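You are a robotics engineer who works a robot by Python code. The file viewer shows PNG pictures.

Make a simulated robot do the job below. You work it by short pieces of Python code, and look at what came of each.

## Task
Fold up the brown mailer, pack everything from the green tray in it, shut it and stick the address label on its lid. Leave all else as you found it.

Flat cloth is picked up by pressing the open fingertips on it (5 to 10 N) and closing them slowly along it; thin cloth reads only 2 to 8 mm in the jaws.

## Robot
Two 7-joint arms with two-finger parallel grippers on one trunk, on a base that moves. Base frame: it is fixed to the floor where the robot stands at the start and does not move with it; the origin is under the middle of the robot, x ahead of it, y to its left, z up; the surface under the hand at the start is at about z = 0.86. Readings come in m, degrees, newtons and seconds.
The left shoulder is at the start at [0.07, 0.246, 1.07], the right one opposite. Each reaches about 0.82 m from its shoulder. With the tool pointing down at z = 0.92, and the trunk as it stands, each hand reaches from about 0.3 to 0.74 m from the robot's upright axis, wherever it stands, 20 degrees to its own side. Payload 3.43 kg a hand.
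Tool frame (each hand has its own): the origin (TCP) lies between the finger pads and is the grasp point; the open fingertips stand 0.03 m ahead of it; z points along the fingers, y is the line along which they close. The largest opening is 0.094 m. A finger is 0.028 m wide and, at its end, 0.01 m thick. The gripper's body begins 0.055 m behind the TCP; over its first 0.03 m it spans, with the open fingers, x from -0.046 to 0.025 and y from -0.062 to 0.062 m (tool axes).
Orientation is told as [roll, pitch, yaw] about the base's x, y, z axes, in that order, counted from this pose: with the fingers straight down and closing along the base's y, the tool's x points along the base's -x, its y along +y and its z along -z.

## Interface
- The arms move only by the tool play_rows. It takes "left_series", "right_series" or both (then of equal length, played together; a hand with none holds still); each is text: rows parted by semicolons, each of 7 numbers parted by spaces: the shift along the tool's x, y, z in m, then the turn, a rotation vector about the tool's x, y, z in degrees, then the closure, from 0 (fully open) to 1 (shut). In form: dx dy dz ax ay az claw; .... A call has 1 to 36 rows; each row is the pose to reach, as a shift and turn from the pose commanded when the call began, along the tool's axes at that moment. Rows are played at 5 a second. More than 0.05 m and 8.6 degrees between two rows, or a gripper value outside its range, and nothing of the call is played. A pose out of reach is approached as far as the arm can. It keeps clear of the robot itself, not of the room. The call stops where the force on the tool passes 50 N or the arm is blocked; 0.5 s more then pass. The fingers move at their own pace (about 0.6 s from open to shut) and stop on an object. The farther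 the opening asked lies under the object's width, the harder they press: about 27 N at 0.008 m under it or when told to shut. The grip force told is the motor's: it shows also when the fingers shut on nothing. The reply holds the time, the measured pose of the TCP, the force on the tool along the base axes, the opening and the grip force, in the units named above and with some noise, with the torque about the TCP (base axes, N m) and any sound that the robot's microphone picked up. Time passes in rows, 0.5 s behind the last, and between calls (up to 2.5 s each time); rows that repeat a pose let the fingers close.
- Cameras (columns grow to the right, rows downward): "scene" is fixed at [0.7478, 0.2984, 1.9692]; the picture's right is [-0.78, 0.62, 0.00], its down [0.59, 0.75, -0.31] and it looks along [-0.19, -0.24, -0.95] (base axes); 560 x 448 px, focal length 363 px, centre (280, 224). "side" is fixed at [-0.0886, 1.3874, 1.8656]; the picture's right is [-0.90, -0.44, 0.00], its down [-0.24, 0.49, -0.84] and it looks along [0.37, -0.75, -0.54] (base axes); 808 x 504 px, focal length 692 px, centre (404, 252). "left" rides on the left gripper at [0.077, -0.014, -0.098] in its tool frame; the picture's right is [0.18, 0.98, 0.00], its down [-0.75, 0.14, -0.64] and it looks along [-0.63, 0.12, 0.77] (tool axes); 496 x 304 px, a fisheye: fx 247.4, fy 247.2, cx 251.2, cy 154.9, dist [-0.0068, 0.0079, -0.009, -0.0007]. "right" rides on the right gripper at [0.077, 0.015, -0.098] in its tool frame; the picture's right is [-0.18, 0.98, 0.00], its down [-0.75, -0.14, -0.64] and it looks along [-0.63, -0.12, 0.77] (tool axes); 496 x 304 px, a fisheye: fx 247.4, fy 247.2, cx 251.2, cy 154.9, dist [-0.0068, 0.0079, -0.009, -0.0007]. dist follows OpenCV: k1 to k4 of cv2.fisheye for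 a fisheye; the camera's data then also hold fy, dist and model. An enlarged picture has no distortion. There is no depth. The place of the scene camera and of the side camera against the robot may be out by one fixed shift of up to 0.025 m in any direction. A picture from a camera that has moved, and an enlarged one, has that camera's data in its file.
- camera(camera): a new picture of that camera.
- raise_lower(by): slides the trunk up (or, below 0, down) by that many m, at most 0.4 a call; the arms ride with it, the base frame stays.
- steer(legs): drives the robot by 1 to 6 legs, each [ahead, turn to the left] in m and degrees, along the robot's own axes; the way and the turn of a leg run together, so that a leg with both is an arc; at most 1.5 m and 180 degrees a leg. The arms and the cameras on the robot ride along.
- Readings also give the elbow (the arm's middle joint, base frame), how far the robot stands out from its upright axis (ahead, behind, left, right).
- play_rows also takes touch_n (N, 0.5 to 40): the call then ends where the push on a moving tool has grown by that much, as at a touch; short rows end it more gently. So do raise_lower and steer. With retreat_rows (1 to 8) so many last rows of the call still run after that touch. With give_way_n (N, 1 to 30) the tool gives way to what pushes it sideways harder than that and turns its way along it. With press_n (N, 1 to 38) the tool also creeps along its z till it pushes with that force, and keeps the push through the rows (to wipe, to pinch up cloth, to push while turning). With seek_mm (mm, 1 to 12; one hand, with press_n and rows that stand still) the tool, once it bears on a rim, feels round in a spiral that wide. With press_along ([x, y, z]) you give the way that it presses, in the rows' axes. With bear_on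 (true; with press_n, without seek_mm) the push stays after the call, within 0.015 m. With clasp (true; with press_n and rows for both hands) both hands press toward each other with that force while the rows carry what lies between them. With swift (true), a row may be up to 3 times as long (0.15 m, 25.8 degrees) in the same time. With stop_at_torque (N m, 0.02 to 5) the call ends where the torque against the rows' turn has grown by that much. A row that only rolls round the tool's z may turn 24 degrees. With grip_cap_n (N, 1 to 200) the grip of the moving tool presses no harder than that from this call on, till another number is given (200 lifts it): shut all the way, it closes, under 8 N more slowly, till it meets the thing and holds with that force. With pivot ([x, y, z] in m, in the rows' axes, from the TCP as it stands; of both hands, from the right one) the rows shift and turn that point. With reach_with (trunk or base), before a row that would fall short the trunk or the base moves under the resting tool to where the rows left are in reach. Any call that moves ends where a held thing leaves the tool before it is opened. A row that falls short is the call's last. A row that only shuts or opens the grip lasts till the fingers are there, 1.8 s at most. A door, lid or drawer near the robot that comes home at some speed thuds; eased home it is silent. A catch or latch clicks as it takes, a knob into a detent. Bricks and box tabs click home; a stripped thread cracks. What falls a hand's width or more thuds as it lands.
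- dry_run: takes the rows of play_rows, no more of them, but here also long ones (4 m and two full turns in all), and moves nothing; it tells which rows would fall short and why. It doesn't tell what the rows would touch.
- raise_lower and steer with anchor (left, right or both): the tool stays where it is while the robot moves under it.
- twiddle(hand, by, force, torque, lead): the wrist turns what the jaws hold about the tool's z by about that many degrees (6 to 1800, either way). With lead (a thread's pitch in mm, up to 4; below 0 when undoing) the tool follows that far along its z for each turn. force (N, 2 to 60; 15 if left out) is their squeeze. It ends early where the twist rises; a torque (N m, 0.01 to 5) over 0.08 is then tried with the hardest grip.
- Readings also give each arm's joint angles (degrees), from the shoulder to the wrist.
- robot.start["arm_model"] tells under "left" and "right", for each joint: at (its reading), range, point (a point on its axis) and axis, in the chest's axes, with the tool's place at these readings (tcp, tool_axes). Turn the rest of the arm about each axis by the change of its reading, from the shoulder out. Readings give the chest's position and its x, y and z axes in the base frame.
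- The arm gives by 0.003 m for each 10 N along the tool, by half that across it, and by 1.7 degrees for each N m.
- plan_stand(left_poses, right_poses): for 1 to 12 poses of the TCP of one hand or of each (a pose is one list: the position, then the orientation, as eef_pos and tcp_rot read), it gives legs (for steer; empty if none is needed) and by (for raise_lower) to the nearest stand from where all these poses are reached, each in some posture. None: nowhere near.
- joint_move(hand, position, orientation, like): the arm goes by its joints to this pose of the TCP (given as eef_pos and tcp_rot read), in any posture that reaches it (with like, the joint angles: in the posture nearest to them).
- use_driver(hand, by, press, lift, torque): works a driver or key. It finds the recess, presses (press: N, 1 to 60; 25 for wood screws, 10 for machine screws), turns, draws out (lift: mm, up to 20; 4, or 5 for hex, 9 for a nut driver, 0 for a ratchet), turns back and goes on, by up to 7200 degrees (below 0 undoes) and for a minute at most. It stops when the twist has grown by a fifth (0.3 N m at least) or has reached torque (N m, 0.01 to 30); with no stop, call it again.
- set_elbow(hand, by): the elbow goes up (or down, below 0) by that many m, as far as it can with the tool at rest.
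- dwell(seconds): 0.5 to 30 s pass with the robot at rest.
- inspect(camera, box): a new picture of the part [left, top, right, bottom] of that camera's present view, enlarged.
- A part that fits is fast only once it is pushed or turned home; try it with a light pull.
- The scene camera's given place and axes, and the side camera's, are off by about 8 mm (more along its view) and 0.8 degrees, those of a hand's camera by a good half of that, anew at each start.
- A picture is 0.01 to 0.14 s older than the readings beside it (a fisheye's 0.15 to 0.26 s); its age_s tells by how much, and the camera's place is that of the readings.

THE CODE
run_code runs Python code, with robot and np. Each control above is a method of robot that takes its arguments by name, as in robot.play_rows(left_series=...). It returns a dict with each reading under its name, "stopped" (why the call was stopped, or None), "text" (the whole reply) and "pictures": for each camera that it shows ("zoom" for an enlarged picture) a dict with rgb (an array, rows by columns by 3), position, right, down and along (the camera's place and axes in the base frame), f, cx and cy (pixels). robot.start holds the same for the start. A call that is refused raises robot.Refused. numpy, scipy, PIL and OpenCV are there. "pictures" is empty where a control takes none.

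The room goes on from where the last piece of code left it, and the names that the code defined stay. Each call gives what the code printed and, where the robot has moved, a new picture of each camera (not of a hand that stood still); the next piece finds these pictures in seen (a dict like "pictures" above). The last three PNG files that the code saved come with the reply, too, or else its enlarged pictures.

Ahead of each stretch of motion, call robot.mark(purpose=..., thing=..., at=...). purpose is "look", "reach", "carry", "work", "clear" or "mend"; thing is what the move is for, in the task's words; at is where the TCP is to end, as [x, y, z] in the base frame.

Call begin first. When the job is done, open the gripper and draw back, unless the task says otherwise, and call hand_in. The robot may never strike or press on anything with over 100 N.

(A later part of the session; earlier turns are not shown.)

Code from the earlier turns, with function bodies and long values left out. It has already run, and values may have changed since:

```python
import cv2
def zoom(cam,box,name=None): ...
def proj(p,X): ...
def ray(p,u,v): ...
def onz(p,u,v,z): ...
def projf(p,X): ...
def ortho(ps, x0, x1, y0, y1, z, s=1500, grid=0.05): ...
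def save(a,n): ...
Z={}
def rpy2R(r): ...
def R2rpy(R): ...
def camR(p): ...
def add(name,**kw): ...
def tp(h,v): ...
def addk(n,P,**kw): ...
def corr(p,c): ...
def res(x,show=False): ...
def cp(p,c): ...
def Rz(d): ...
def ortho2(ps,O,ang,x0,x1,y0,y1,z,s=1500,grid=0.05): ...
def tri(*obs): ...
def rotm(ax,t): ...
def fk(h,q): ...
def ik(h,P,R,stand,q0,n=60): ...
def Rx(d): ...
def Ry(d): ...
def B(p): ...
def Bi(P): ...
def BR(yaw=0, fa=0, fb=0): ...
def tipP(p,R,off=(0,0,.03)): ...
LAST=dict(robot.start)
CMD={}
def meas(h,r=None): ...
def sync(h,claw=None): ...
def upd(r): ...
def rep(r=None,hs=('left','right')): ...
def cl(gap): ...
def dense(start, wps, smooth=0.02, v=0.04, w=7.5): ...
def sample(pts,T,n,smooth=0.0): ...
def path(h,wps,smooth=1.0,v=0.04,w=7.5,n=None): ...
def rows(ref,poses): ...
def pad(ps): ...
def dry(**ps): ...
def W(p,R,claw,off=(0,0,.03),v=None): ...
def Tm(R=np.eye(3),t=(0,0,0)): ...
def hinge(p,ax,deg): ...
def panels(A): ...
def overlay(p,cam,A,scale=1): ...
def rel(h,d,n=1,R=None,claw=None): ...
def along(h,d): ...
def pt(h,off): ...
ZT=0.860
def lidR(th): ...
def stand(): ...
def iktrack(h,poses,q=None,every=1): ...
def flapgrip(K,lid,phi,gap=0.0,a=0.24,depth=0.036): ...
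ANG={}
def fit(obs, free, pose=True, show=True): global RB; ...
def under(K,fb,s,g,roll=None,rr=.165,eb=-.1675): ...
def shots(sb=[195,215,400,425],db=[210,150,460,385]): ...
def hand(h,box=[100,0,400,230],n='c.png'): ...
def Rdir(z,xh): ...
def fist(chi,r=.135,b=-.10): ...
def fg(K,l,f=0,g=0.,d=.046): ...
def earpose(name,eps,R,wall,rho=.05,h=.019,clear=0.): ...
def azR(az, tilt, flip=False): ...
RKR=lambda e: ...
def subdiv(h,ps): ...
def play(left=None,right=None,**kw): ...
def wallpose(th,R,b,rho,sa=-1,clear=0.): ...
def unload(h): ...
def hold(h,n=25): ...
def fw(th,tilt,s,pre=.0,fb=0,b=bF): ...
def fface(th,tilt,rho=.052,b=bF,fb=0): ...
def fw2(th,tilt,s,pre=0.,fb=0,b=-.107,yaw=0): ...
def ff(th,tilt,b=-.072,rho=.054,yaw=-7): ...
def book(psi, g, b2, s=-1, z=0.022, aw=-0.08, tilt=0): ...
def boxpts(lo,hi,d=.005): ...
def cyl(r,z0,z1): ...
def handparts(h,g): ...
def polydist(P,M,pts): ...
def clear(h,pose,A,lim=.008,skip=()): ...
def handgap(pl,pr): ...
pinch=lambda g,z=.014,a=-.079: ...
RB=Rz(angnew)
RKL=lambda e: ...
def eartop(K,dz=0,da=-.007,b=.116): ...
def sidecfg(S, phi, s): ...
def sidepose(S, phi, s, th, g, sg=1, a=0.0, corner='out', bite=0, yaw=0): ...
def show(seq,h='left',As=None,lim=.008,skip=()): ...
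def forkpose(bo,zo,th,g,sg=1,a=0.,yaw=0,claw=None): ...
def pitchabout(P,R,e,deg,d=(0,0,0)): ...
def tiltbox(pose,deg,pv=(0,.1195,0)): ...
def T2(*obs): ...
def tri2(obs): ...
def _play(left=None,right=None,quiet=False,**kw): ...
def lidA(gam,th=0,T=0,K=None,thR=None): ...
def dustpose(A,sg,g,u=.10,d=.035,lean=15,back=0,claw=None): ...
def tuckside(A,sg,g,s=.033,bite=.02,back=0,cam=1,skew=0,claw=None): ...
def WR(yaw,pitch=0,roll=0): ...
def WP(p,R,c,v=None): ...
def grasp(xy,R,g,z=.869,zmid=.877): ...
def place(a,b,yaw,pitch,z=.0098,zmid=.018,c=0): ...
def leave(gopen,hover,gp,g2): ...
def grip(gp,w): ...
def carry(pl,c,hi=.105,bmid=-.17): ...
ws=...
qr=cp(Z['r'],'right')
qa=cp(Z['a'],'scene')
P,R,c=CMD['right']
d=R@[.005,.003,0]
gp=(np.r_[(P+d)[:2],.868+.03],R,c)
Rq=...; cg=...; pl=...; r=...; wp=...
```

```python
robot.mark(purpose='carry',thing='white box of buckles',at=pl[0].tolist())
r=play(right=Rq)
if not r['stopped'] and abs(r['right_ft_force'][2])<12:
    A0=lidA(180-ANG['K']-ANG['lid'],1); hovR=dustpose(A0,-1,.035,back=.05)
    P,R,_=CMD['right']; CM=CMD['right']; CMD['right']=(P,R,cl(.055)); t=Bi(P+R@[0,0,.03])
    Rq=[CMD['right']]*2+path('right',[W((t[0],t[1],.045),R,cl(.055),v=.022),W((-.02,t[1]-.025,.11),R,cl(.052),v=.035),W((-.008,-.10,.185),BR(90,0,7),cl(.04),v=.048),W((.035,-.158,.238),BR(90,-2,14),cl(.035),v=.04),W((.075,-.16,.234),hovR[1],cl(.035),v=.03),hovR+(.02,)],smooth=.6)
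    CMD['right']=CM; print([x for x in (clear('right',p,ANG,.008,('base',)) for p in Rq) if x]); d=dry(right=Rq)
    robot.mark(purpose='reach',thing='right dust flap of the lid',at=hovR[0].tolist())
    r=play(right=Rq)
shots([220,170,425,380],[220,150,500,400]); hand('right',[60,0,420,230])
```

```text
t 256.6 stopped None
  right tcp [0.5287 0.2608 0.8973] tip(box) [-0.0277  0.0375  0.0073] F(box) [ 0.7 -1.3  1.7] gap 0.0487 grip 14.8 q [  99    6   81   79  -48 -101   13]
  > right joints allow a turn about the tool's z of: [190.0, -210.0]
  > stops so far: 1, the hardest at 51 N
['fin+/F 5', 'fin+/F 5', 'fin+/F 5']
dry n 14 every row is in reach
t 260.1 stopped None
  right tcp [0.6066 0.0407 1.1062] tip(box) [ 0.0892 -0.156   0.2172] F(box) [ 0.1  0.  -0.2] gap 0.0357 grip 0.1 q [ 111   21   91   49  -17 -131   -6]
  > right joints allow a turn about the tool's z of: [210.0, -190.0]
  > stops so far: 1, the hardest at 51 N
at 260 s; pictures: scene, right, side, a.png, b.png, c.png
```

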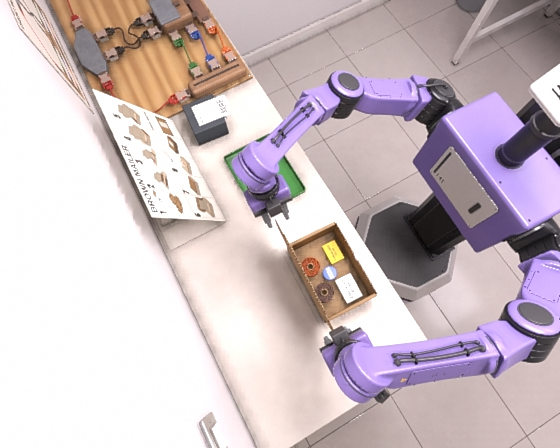

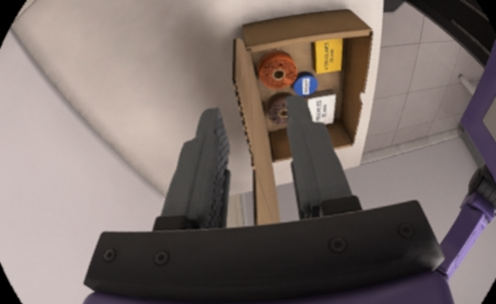

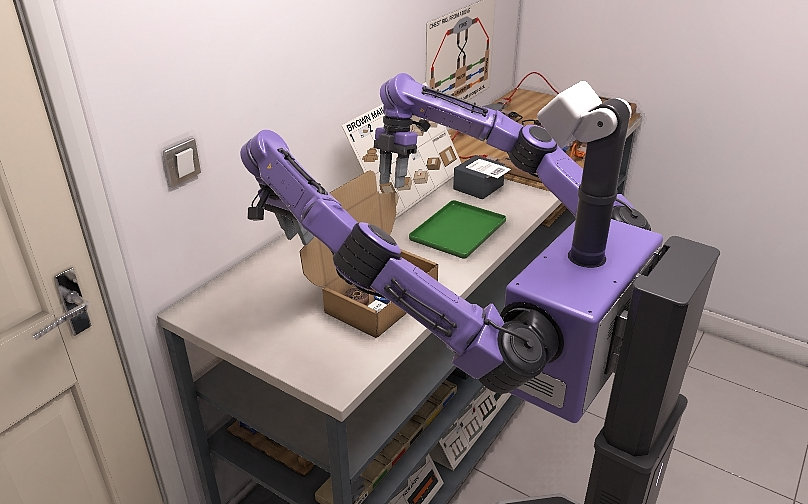

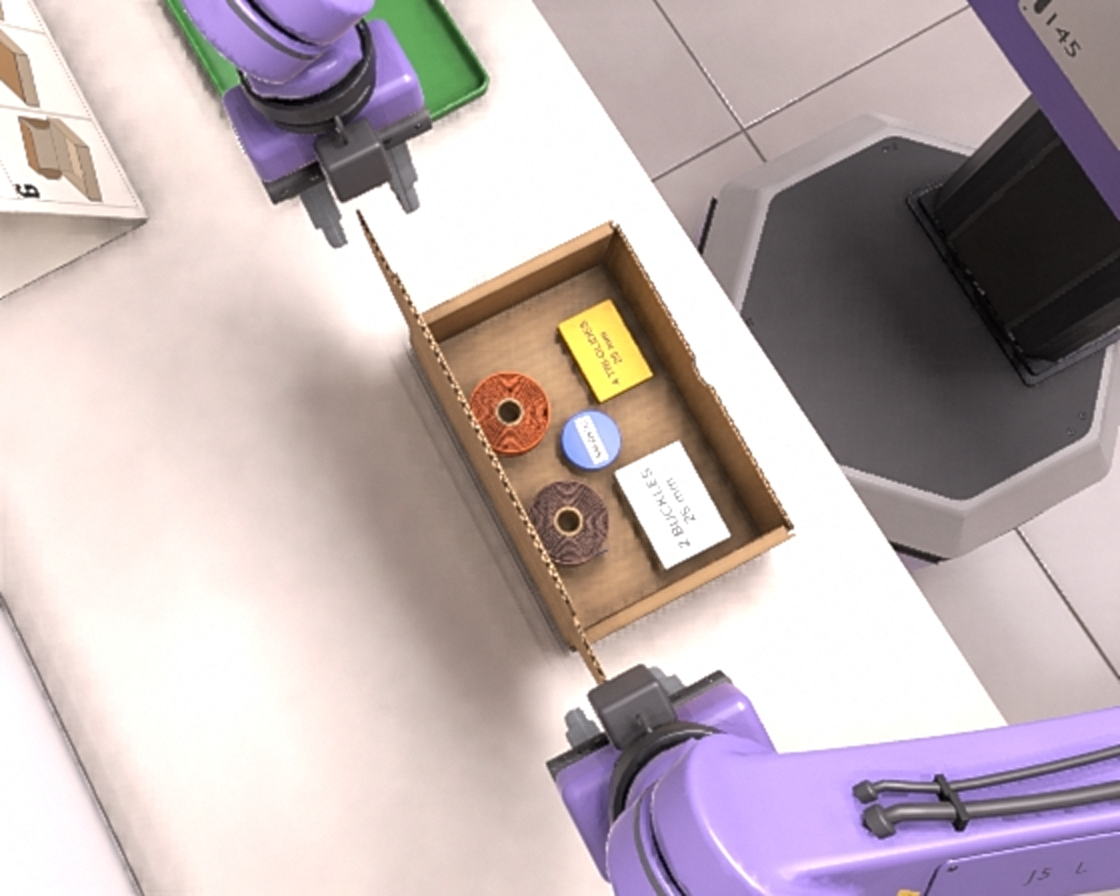

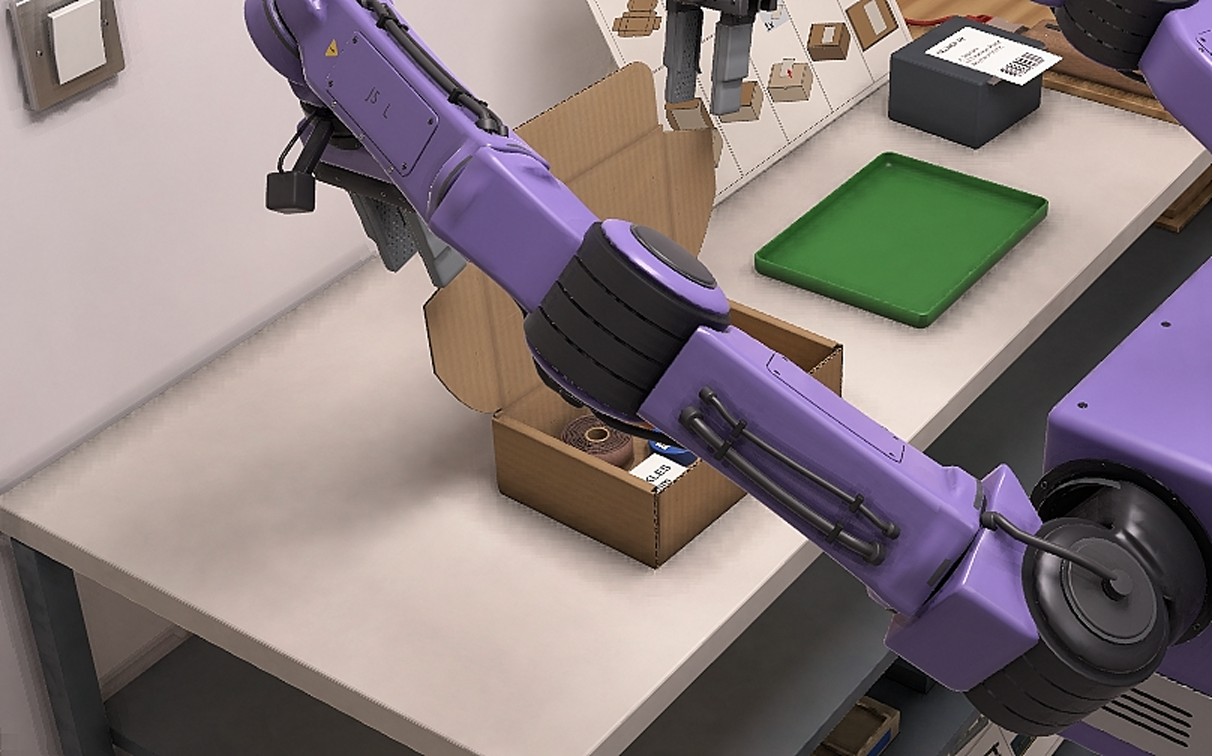

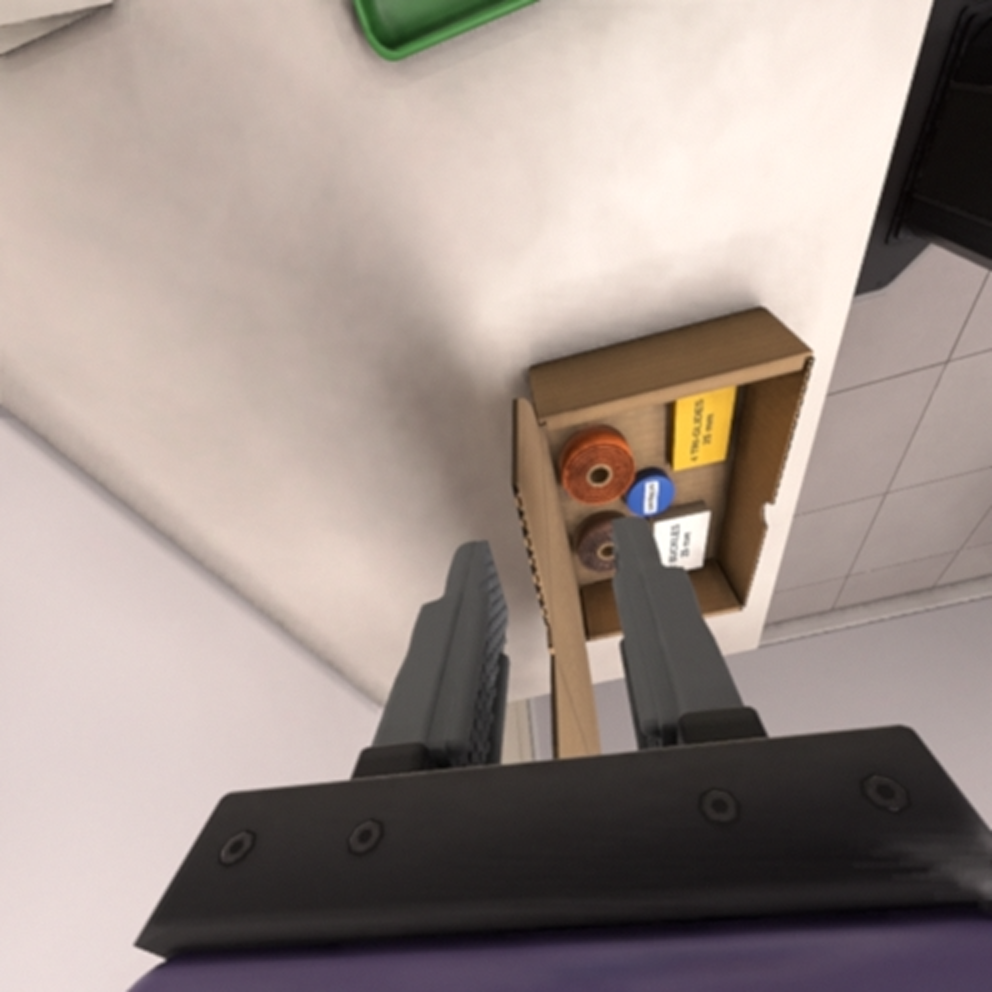

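```python
hand('left',[60,0,420,230],'d.png')
fit([(Z['a'],'scene',2,[('dR',.269,-.168,358,211),('F',-.146,-.116,616,226),('F',-.146,.116,790,526)]),
 (Z['b'],'side',1.5,[('dL',.269,.168,425,306),('dR',.269,-.168,715,129),('F',-.146,-.116,843,346),('F',-.146,.116,659,490),('K',.146,.115,495,410)]),
 (Z['l'],'left',2,[('SL',-.078,.118,325,311),('SL',.078,.118,554,368),('F',-.146,-.116,350,604),('dL',.269,.168,556,486)]),
 (Z['r'],'right',2,[('SR',-.078,-.118,763,309),('SR',.078,-.118,531,371),('F',-.146,.116,743,606),('dR',.269,-.168,517,488),('dR',.290,-.108,551,650)])],['K','lid','F','dL','dR'])
save(overlay(Z['r'],'right',ANG,2),'c.png'); save(overlay(Z['l'],'left',ANG,2),'a.png'); save(overlay(Z['b'],'side',ANG,1.5),'b.png')
```

```text
O [0.55   0.2171 0.86  ] ang -10.67 {'K': np.float64(85.9), 'lid': np.float64(-1.6), 'dR': np.float64(5.1), 'dL': np.float64(7.5), 'eKL': 90, 'eKR': 90, 'T': 0, 'F': np.float64(88.3), 'eFR': 90, 'eFL': 90, 'SL': 90, 'PL': 90, 'IL': 90, 'SR': 90, 'PR': 90, 'IR': 90}
res mm [ 2.3  3.2  1.6  2.1  4.7  2.2  0.9  3.   1.8  4.8  4.6  1.6  8.8  2.9 10.8  5.4  0.9]
at 260 s; pictures: c.png, a.png, b.png
```

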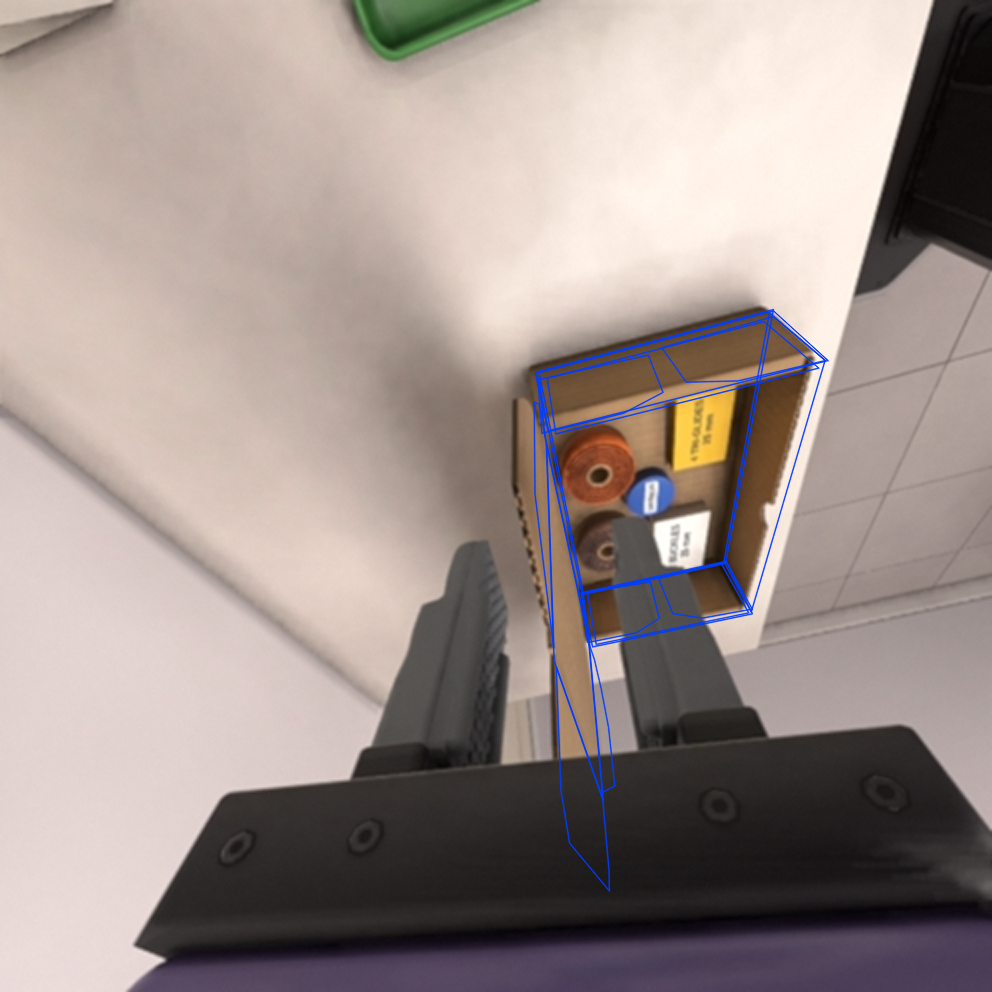

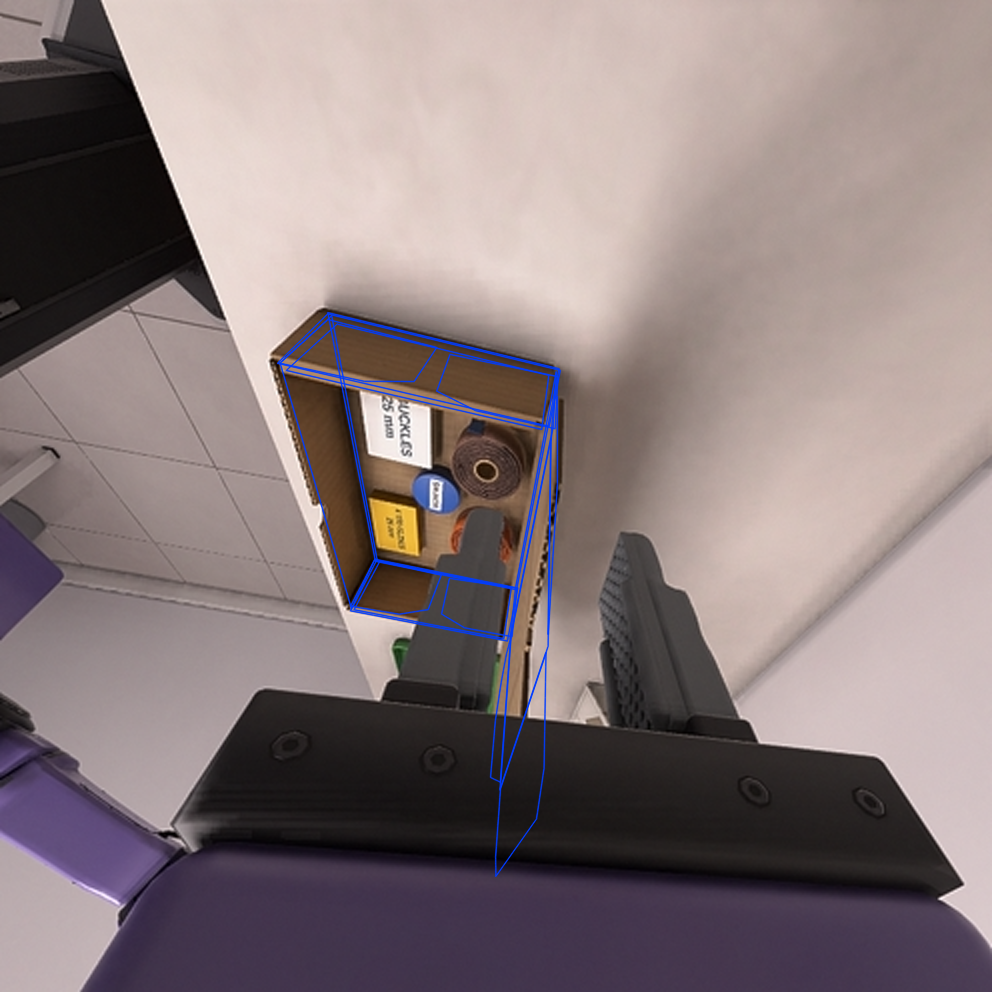

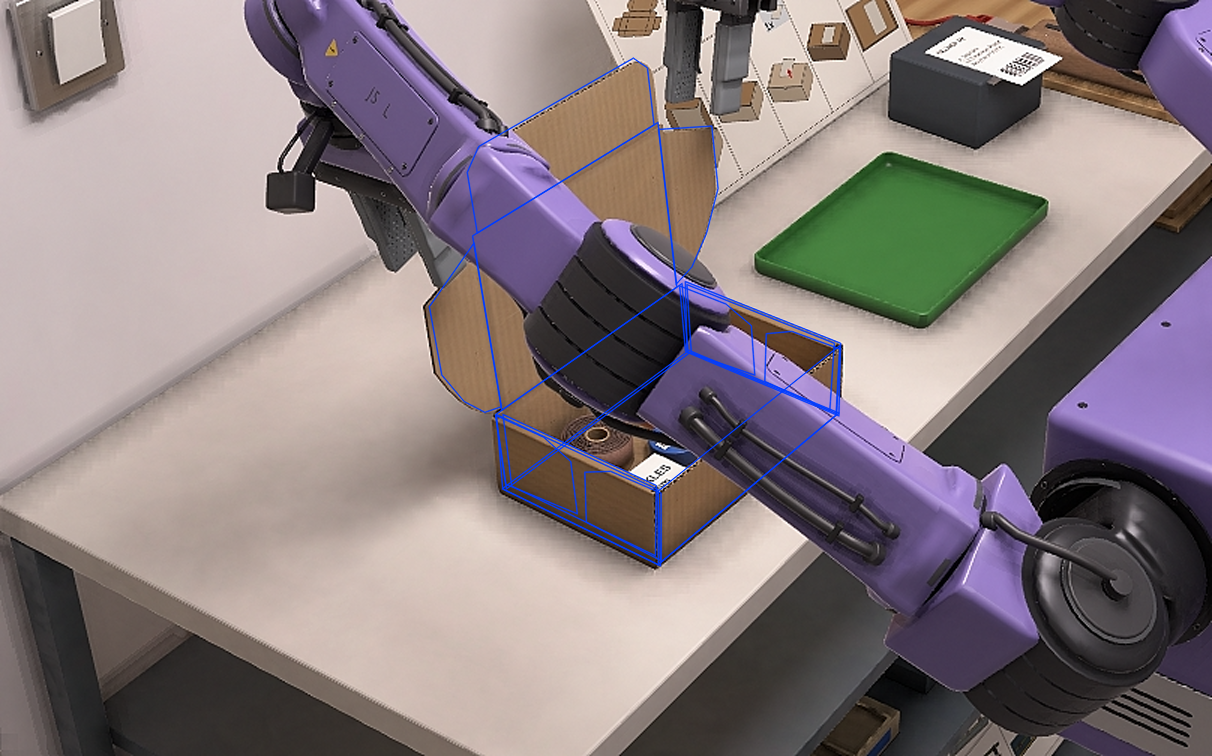

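```python
Z['s1']=zoom('scene',[262,205,312,255]); save(cv2.resize(Z['s1']['rgb'],None,fx=2,fy=2,interpolation=cv2.INTER_CUBIC),'a.png')
Z['s2']=zoom('scene',[305,290,355,340]); save(cv2.resize(Z['s2']['rgb'],None,fx=2,fy=2,interpolation=cv2.INTER_CUBIC),'b.png')
qa=cp(Z['a'],'scene'); qb=cp(Z['b'],'side'); ql=cp(Z['l'],'left'); qr=cp(Z['r'],'right')
for n,obs in [('dR corner',[(qa,358,211,2),(qb,715,129,1.5),(qr,517,488,2)]),('dR notch',[(qb,662,130,1.5),(qr,551,650,2),(qa,394,274,2)]),('dL corner',[(qb,425,306,1.5),(ql,556,486,2)]),('dL notch',[(ql,528,648,2),(qa,578,625,2)]),
  ('FR',[(qa,616,226,2),(qb,843,346,1.5),(qr,810,360,2),(ql,350,604,2)]),('FL',[(qa,790,526,2),(qb,659,490,1.5),(ql,273,360,2),(qr,743,606,2)])]:
    X,e=tri2([(q,u/s,v/s) for q,u,v,s in obs]); print(n,Bi(X).round(4),e)
Pn=panels(dict(ANG,dL=0,dR=0)); print(Pn['dR'][1][-2:],Pn['dL'][1][-2:])
```

```text
dR corner [ 0.0891 -0.1689  0.1894] [np.float64(2.2), np.float64(3.2), np.float64(3.5)]
dR notch [ 0.0929 -0.1119  0.2152] [np.float64(3.0), np.float64(3.0), np.float64(3.9)]
dL corner [0.0845 0.1704 0.1971] [np.float64(1.3), np.float64(1.3)]
dL notch [0.0895 0.1072 0.2215] [np.float64(2.5), np.float64(2.5)]
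FR [-0.0778 -0.1152  0.0666] [np.float64(1.7), np.float64(4.3), np.float64(5.6), np.float64(2.7)]
FL [-0.077   0.1144  0.0674] [np.float64(1.1), np.float64(2.3), np.float64(5.6), np.float64(6.6)]
[[ 0.0925 -0.168   0.1929]
 [ 0.0946 -0.108   0.2138]] [[0.0925 0.168  0.1929]
 [0.0946 0.108  0.2138]]
at 260 s; pictures: a.png, b.png
```

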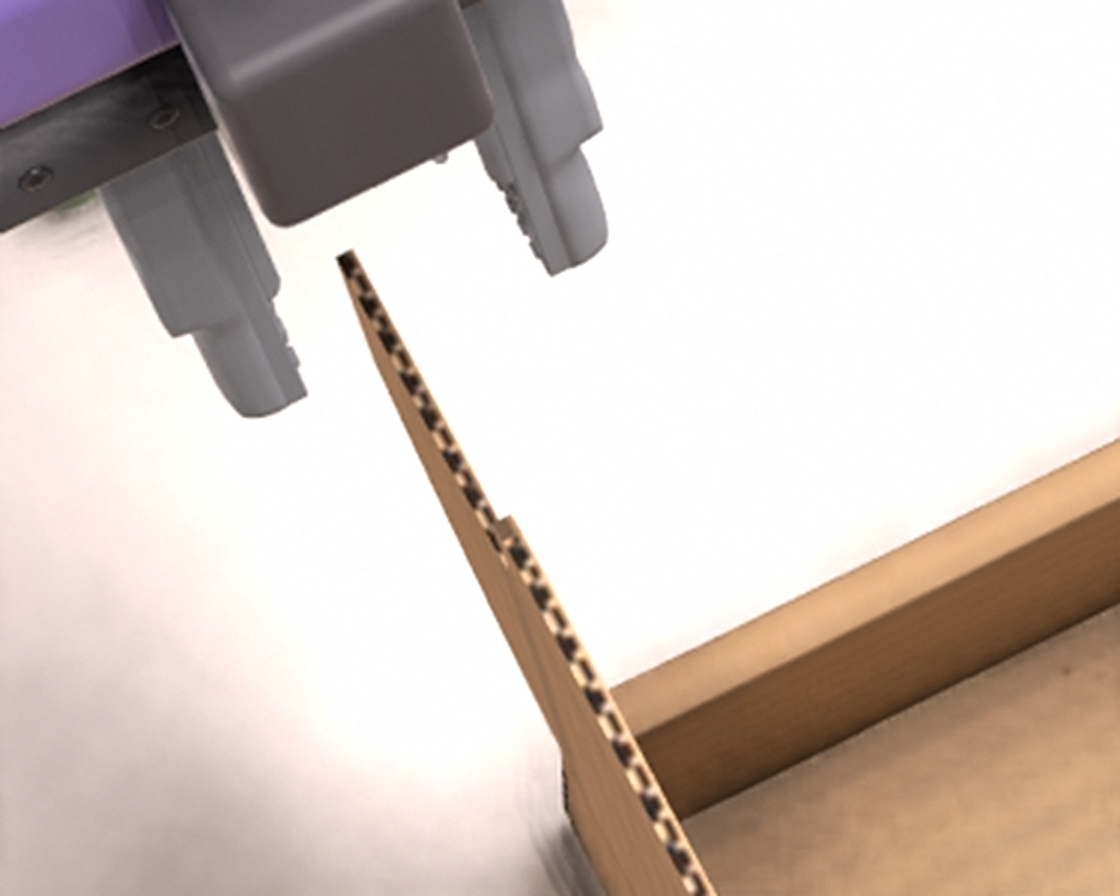

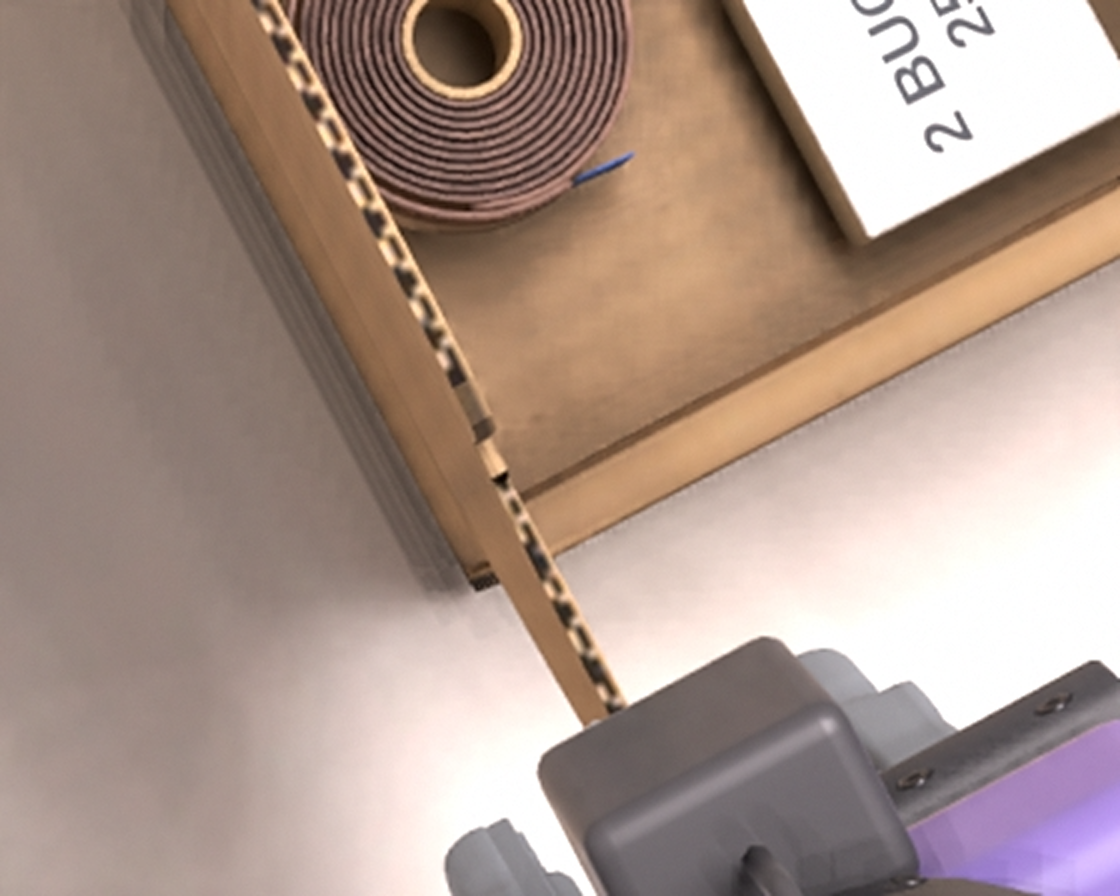

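```python
sync('left'); sync('right')
A0=lidA(94.5,1,K=86); S={}
As=[lidA(94.5+1.0*np.sin(np.pi*f),1+97*f,K=86) for f in np.linspace(0,1,15)[1:]]
for h,sg in (('left',1),('right',-1)):
    S[h]=[dustpose(A0,sg,.035,back=b) for b in (.036,.02,.007,0)]+[dustpose(A0,sg,0)]*5+[dustpose(A,sg,0) for A in As]
dry(**S)
robot.mark(purpose='work',thing='dust flaps of the lid',at=S['right'][-1][0].tolist())
r=play(left=S['left'][:9],right=S['right'][:9],grip_cap_n=13)
if not r['stopped'] and all(.002<r[h+'_finger_gap']<.01 for h in S):
    r=play(left=S['left'][9:],right=S['right'][9:])
shots([220,170,425,380],[220,150,500,400]); hand('right',[60,0,420,230])
```

```text
dry n 23 every row is in reach
t 263.7 stopped None
  left tcp [0.6671 0.3491 1.0572] tip(box) [0.0886 0.1435 0.1683] F(box) [-0.2  0.4  0.9] gap 0.0067 grip 22.8 q [ 124   22   54   55   -2 -109  -30]
  right tcp [0.6122 0.0513 1.0588] tip(box) [ 0.0899 -0.1436  0.1699] F(box) [ 0.3  0.2 -0.5] gap 0.007 grip 16.2 q [ 107   23   90   54  -24 -123  -10]
  > left joints allow a turn about the tool's z of: [190.0, -230.0]
  > right joints allow a turn about the tool's z of: [220.0, -190.0]
  > stops so far: 1, the hardest at 51 N
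t 266.9 stopped None
  left tcp [0.6169 0.3088 1.0615] tip(box) [0.0543 0.1034 0.172 ] F(box) [-1.5 -4.8  1.8] gap 0.0064 grip 22.9 q [150   5  28  81  -4 -78  59]
  right tcp [0.5811 0.1084 1.0621] tip(box) [ 0.0561 -0.1021  0.1726] F(box) [0.2 2.3 2.3] gap 0.007 grip 15.9 q [ 128   19   65   77  -31 -101   89]
  > left joints allow a turn about the tool's z of: [300.0, -130.0]
  > right joints allow a turn about the tool's z of: [120.0, -300.0]
  > stops so far: 1, the hardest at 51 N
at 267 s; pictures: scene, right, left, side, a.png, b.png, c.png
```

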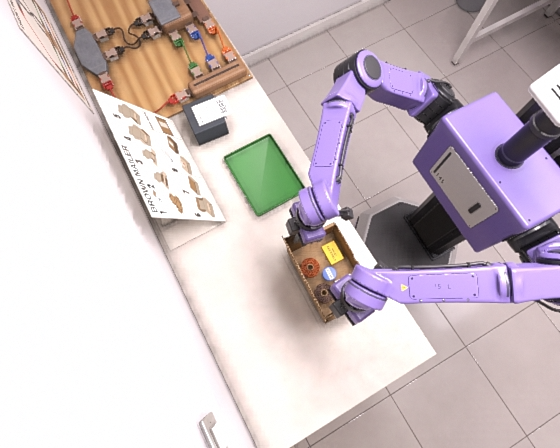

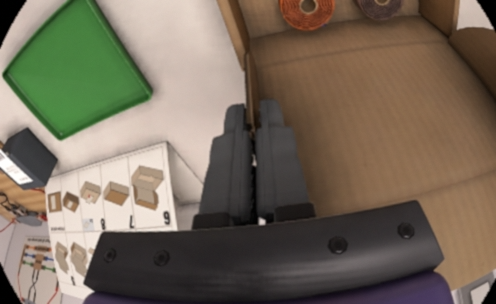

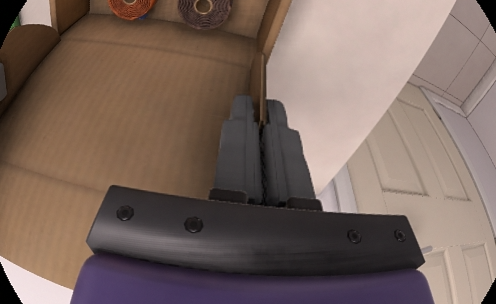

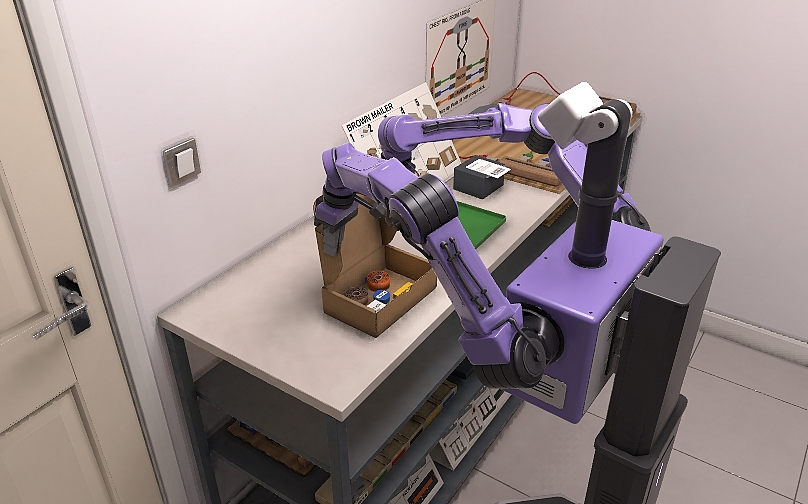

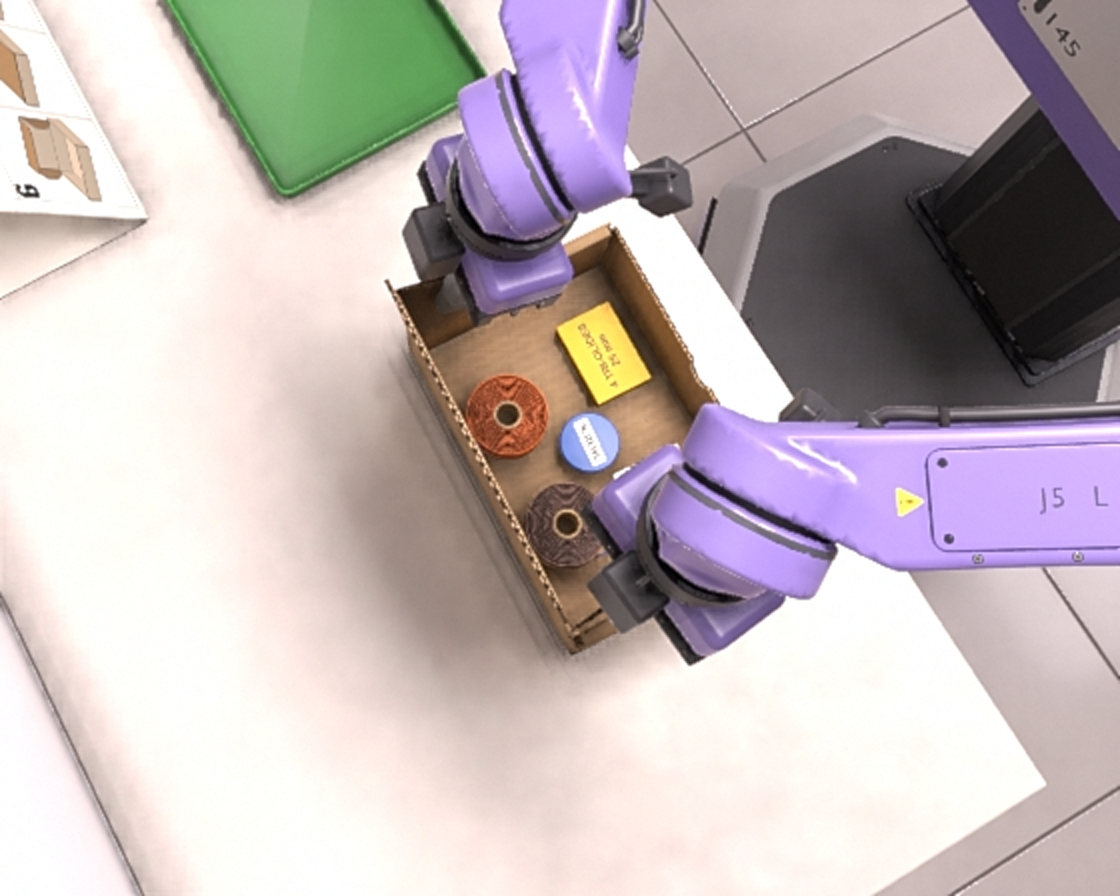

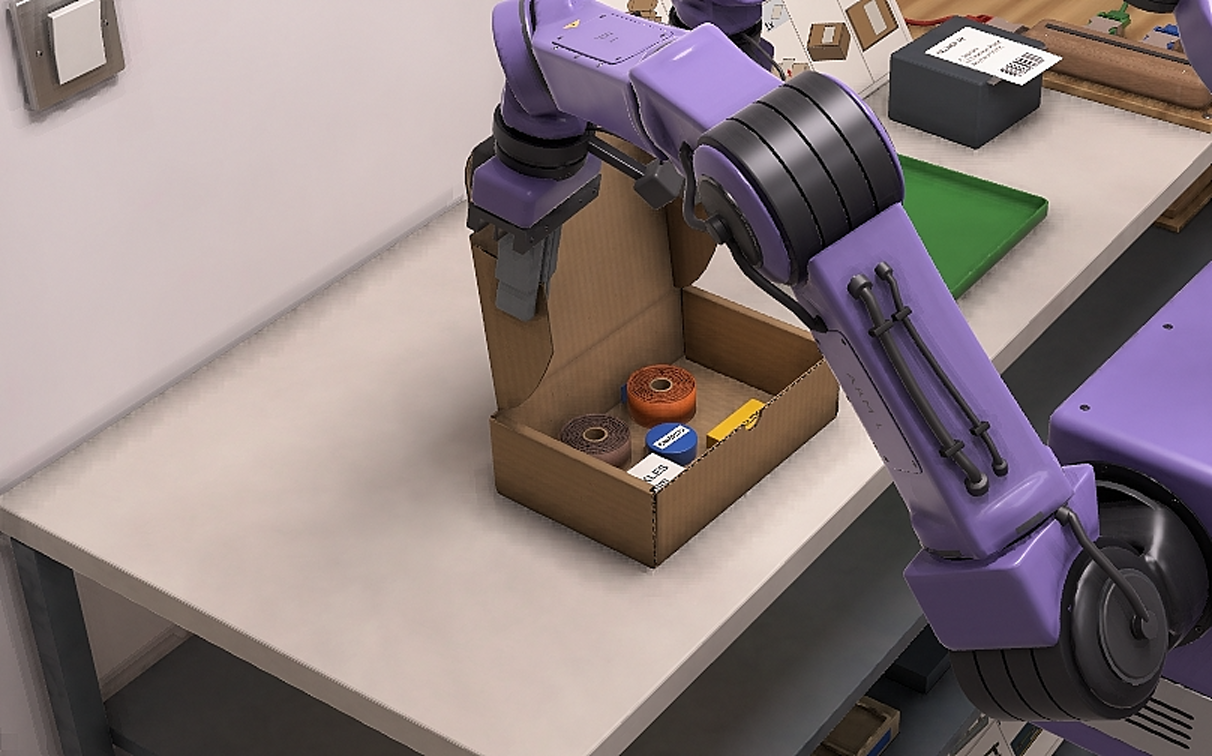

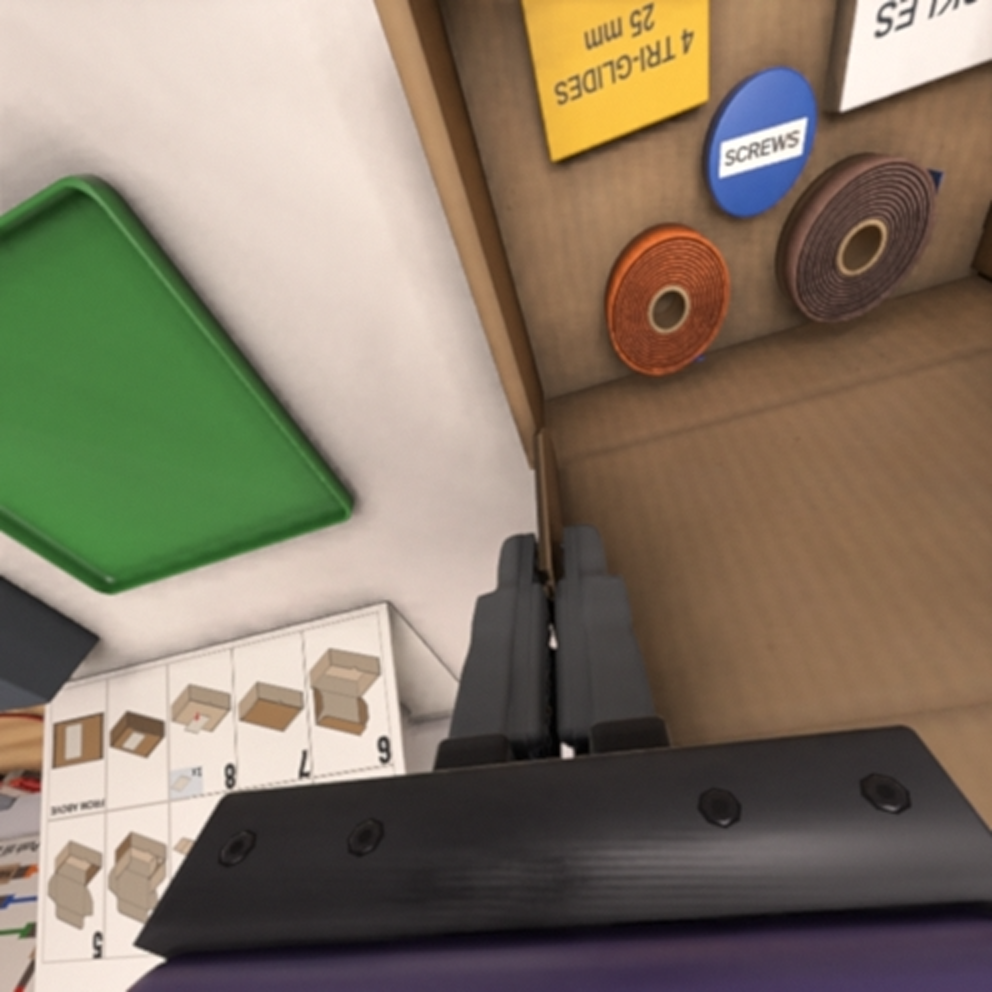

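```python
z1=zoom('right',[215,20,285,110]); save(cv2.resize(z1['rgb'],None,fx=2,fy=2,interpolation=cv2.INTER_CUBIC),'c.png')
z2=zoom('left',[225,20,295,110]); save(cv2.resize(z2['rgb'],None,fx=2,fy=2,interpolation=cv2.INTER_CUBIC),'a.png')
z3=zoom('side',[305,235,405,310]); save(cv2.resize(z3['rgb'],None,fx=1.5,fy=1.5,interpolation=cv2.INTER_CUBIC),'b.png')
print(LAST['left_tcp_rot'],LAST['right_tcp_rot'],LAST['left_wrist_torque'],LAST['right_wrist_torque'])
```

```text
[0.4, -10.8, -3.1] [-0.5, -10.6, -18.4] [0.04, -0.18, -0.27] [-0.05, 0.21, 0.18]
at 267 s; pictures: c.png, a.png, b.png
```

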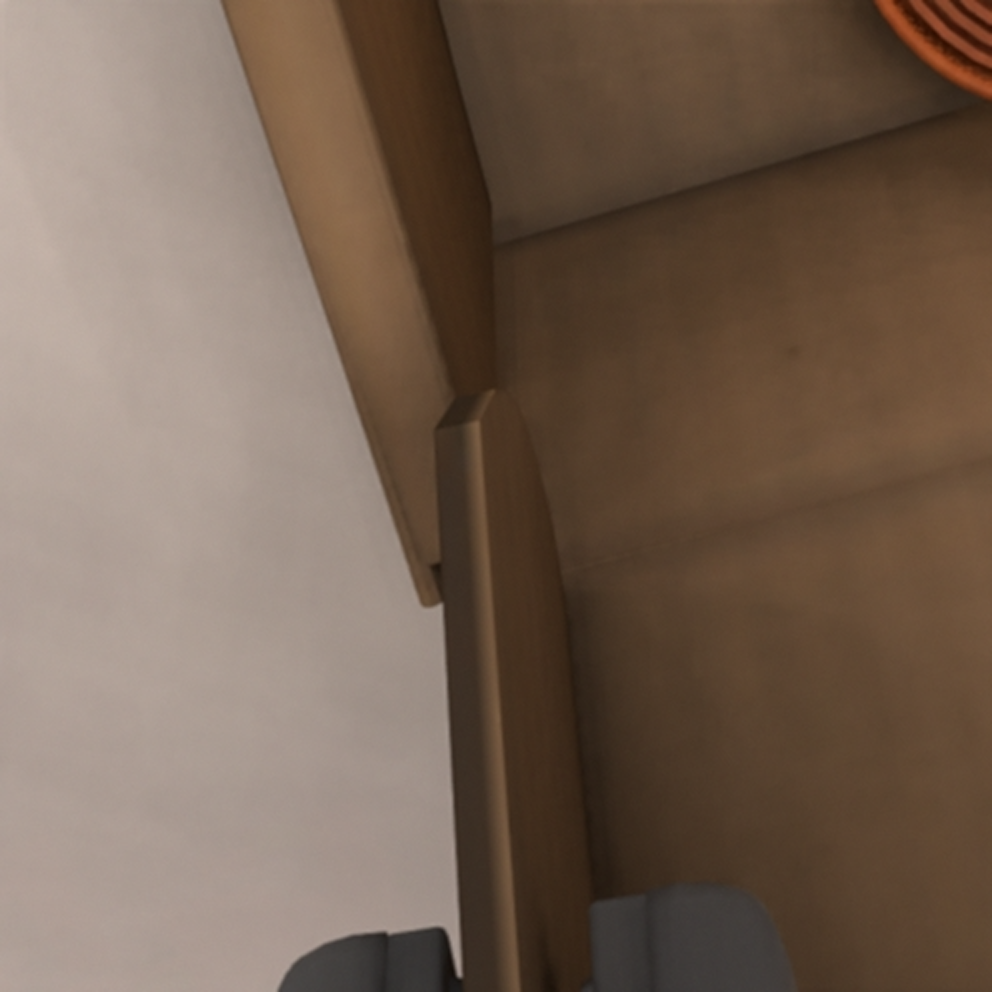

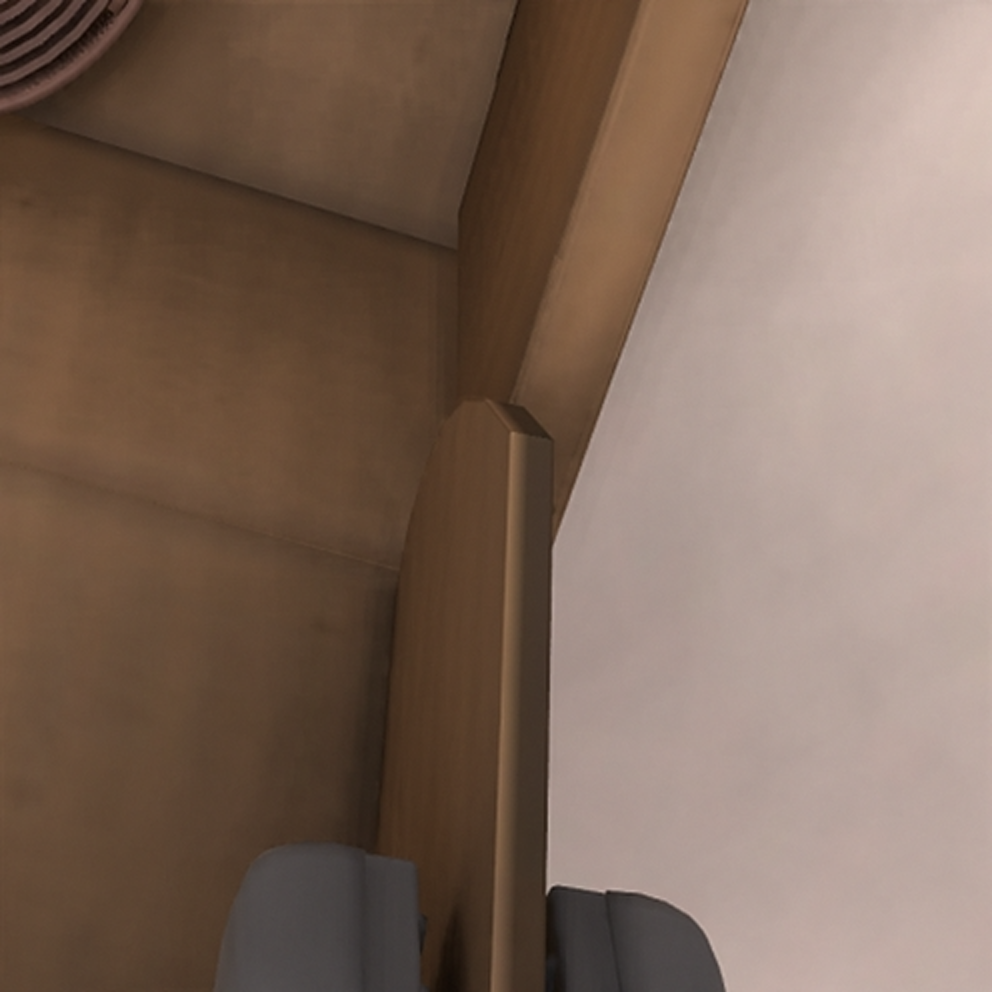

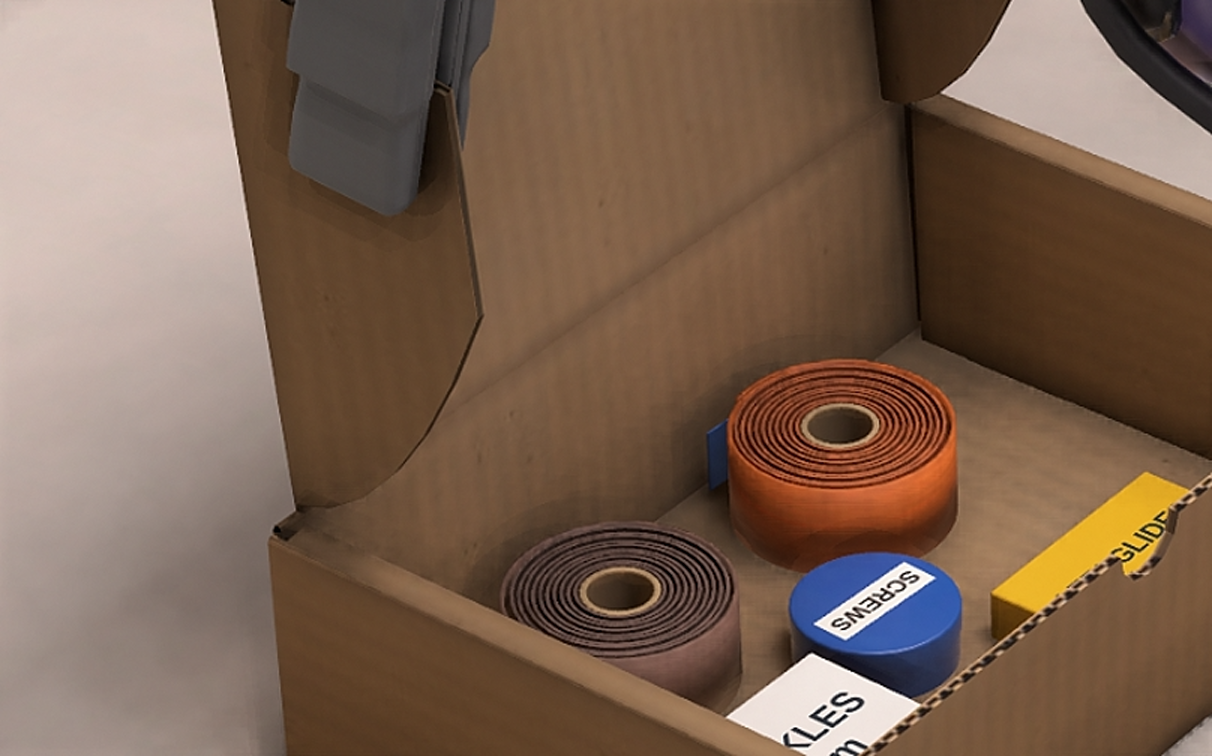

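```python
gs=np.linspace(94.5,41,12)[1:]
As=[lidA(g,np.interp(g,[41,60,94.5],[93,97,98]),K=np.interp(g,[41,75,94.5],[90,90,86])) for g in gs]
for h,sg in (('left',1),('right',-1)):
    S[h]=[(lambda p:(p[0]+RB@[0,-sg*.001,0],p[1],p[2]))(dustpose(A,sg,0)) for A in As]
d=dry(**S)
if 'every row' in d['text']:
    robot.mark(purpose='work',thing='lid of the mailer',at=S['right'][-1][0].tolist())
    r=play(**S,touch_n=18)
    shots([220,170,425,380],[220,150,500,400]); hand('left',[60,0,420,230])
```

```text
dry n 11 every row is in reach
t 272.9 stopped None
  left tcp [0.5224 0.3303 0.9818] tip(box) [-0.021   0.1064  0.1088] F(box) [0.6 2.8 1.2] gap 0.0066 grip 22.7 q [ 157   16   33  142 -120  -67  161]
  right tcp [0.4856 0.1243 0.9835] tip(box) [-0.0191 -0.1037  0.1105] F(box) [ 0.2 -1.4  3.2] gap 0.007 grip 16.0 q [ 138   25   50  137 -110  -88  154]
  > left joints allow a turn about the tool's z of: [350.0, -30.0]
  > right joints allow a turn about the tool's z of: [20.0, -340.0]
  > stops so far: 1, the hardest at 51 N
at 273 s; pictures: scene, right, left, side, a.png, b.png, c.png
```

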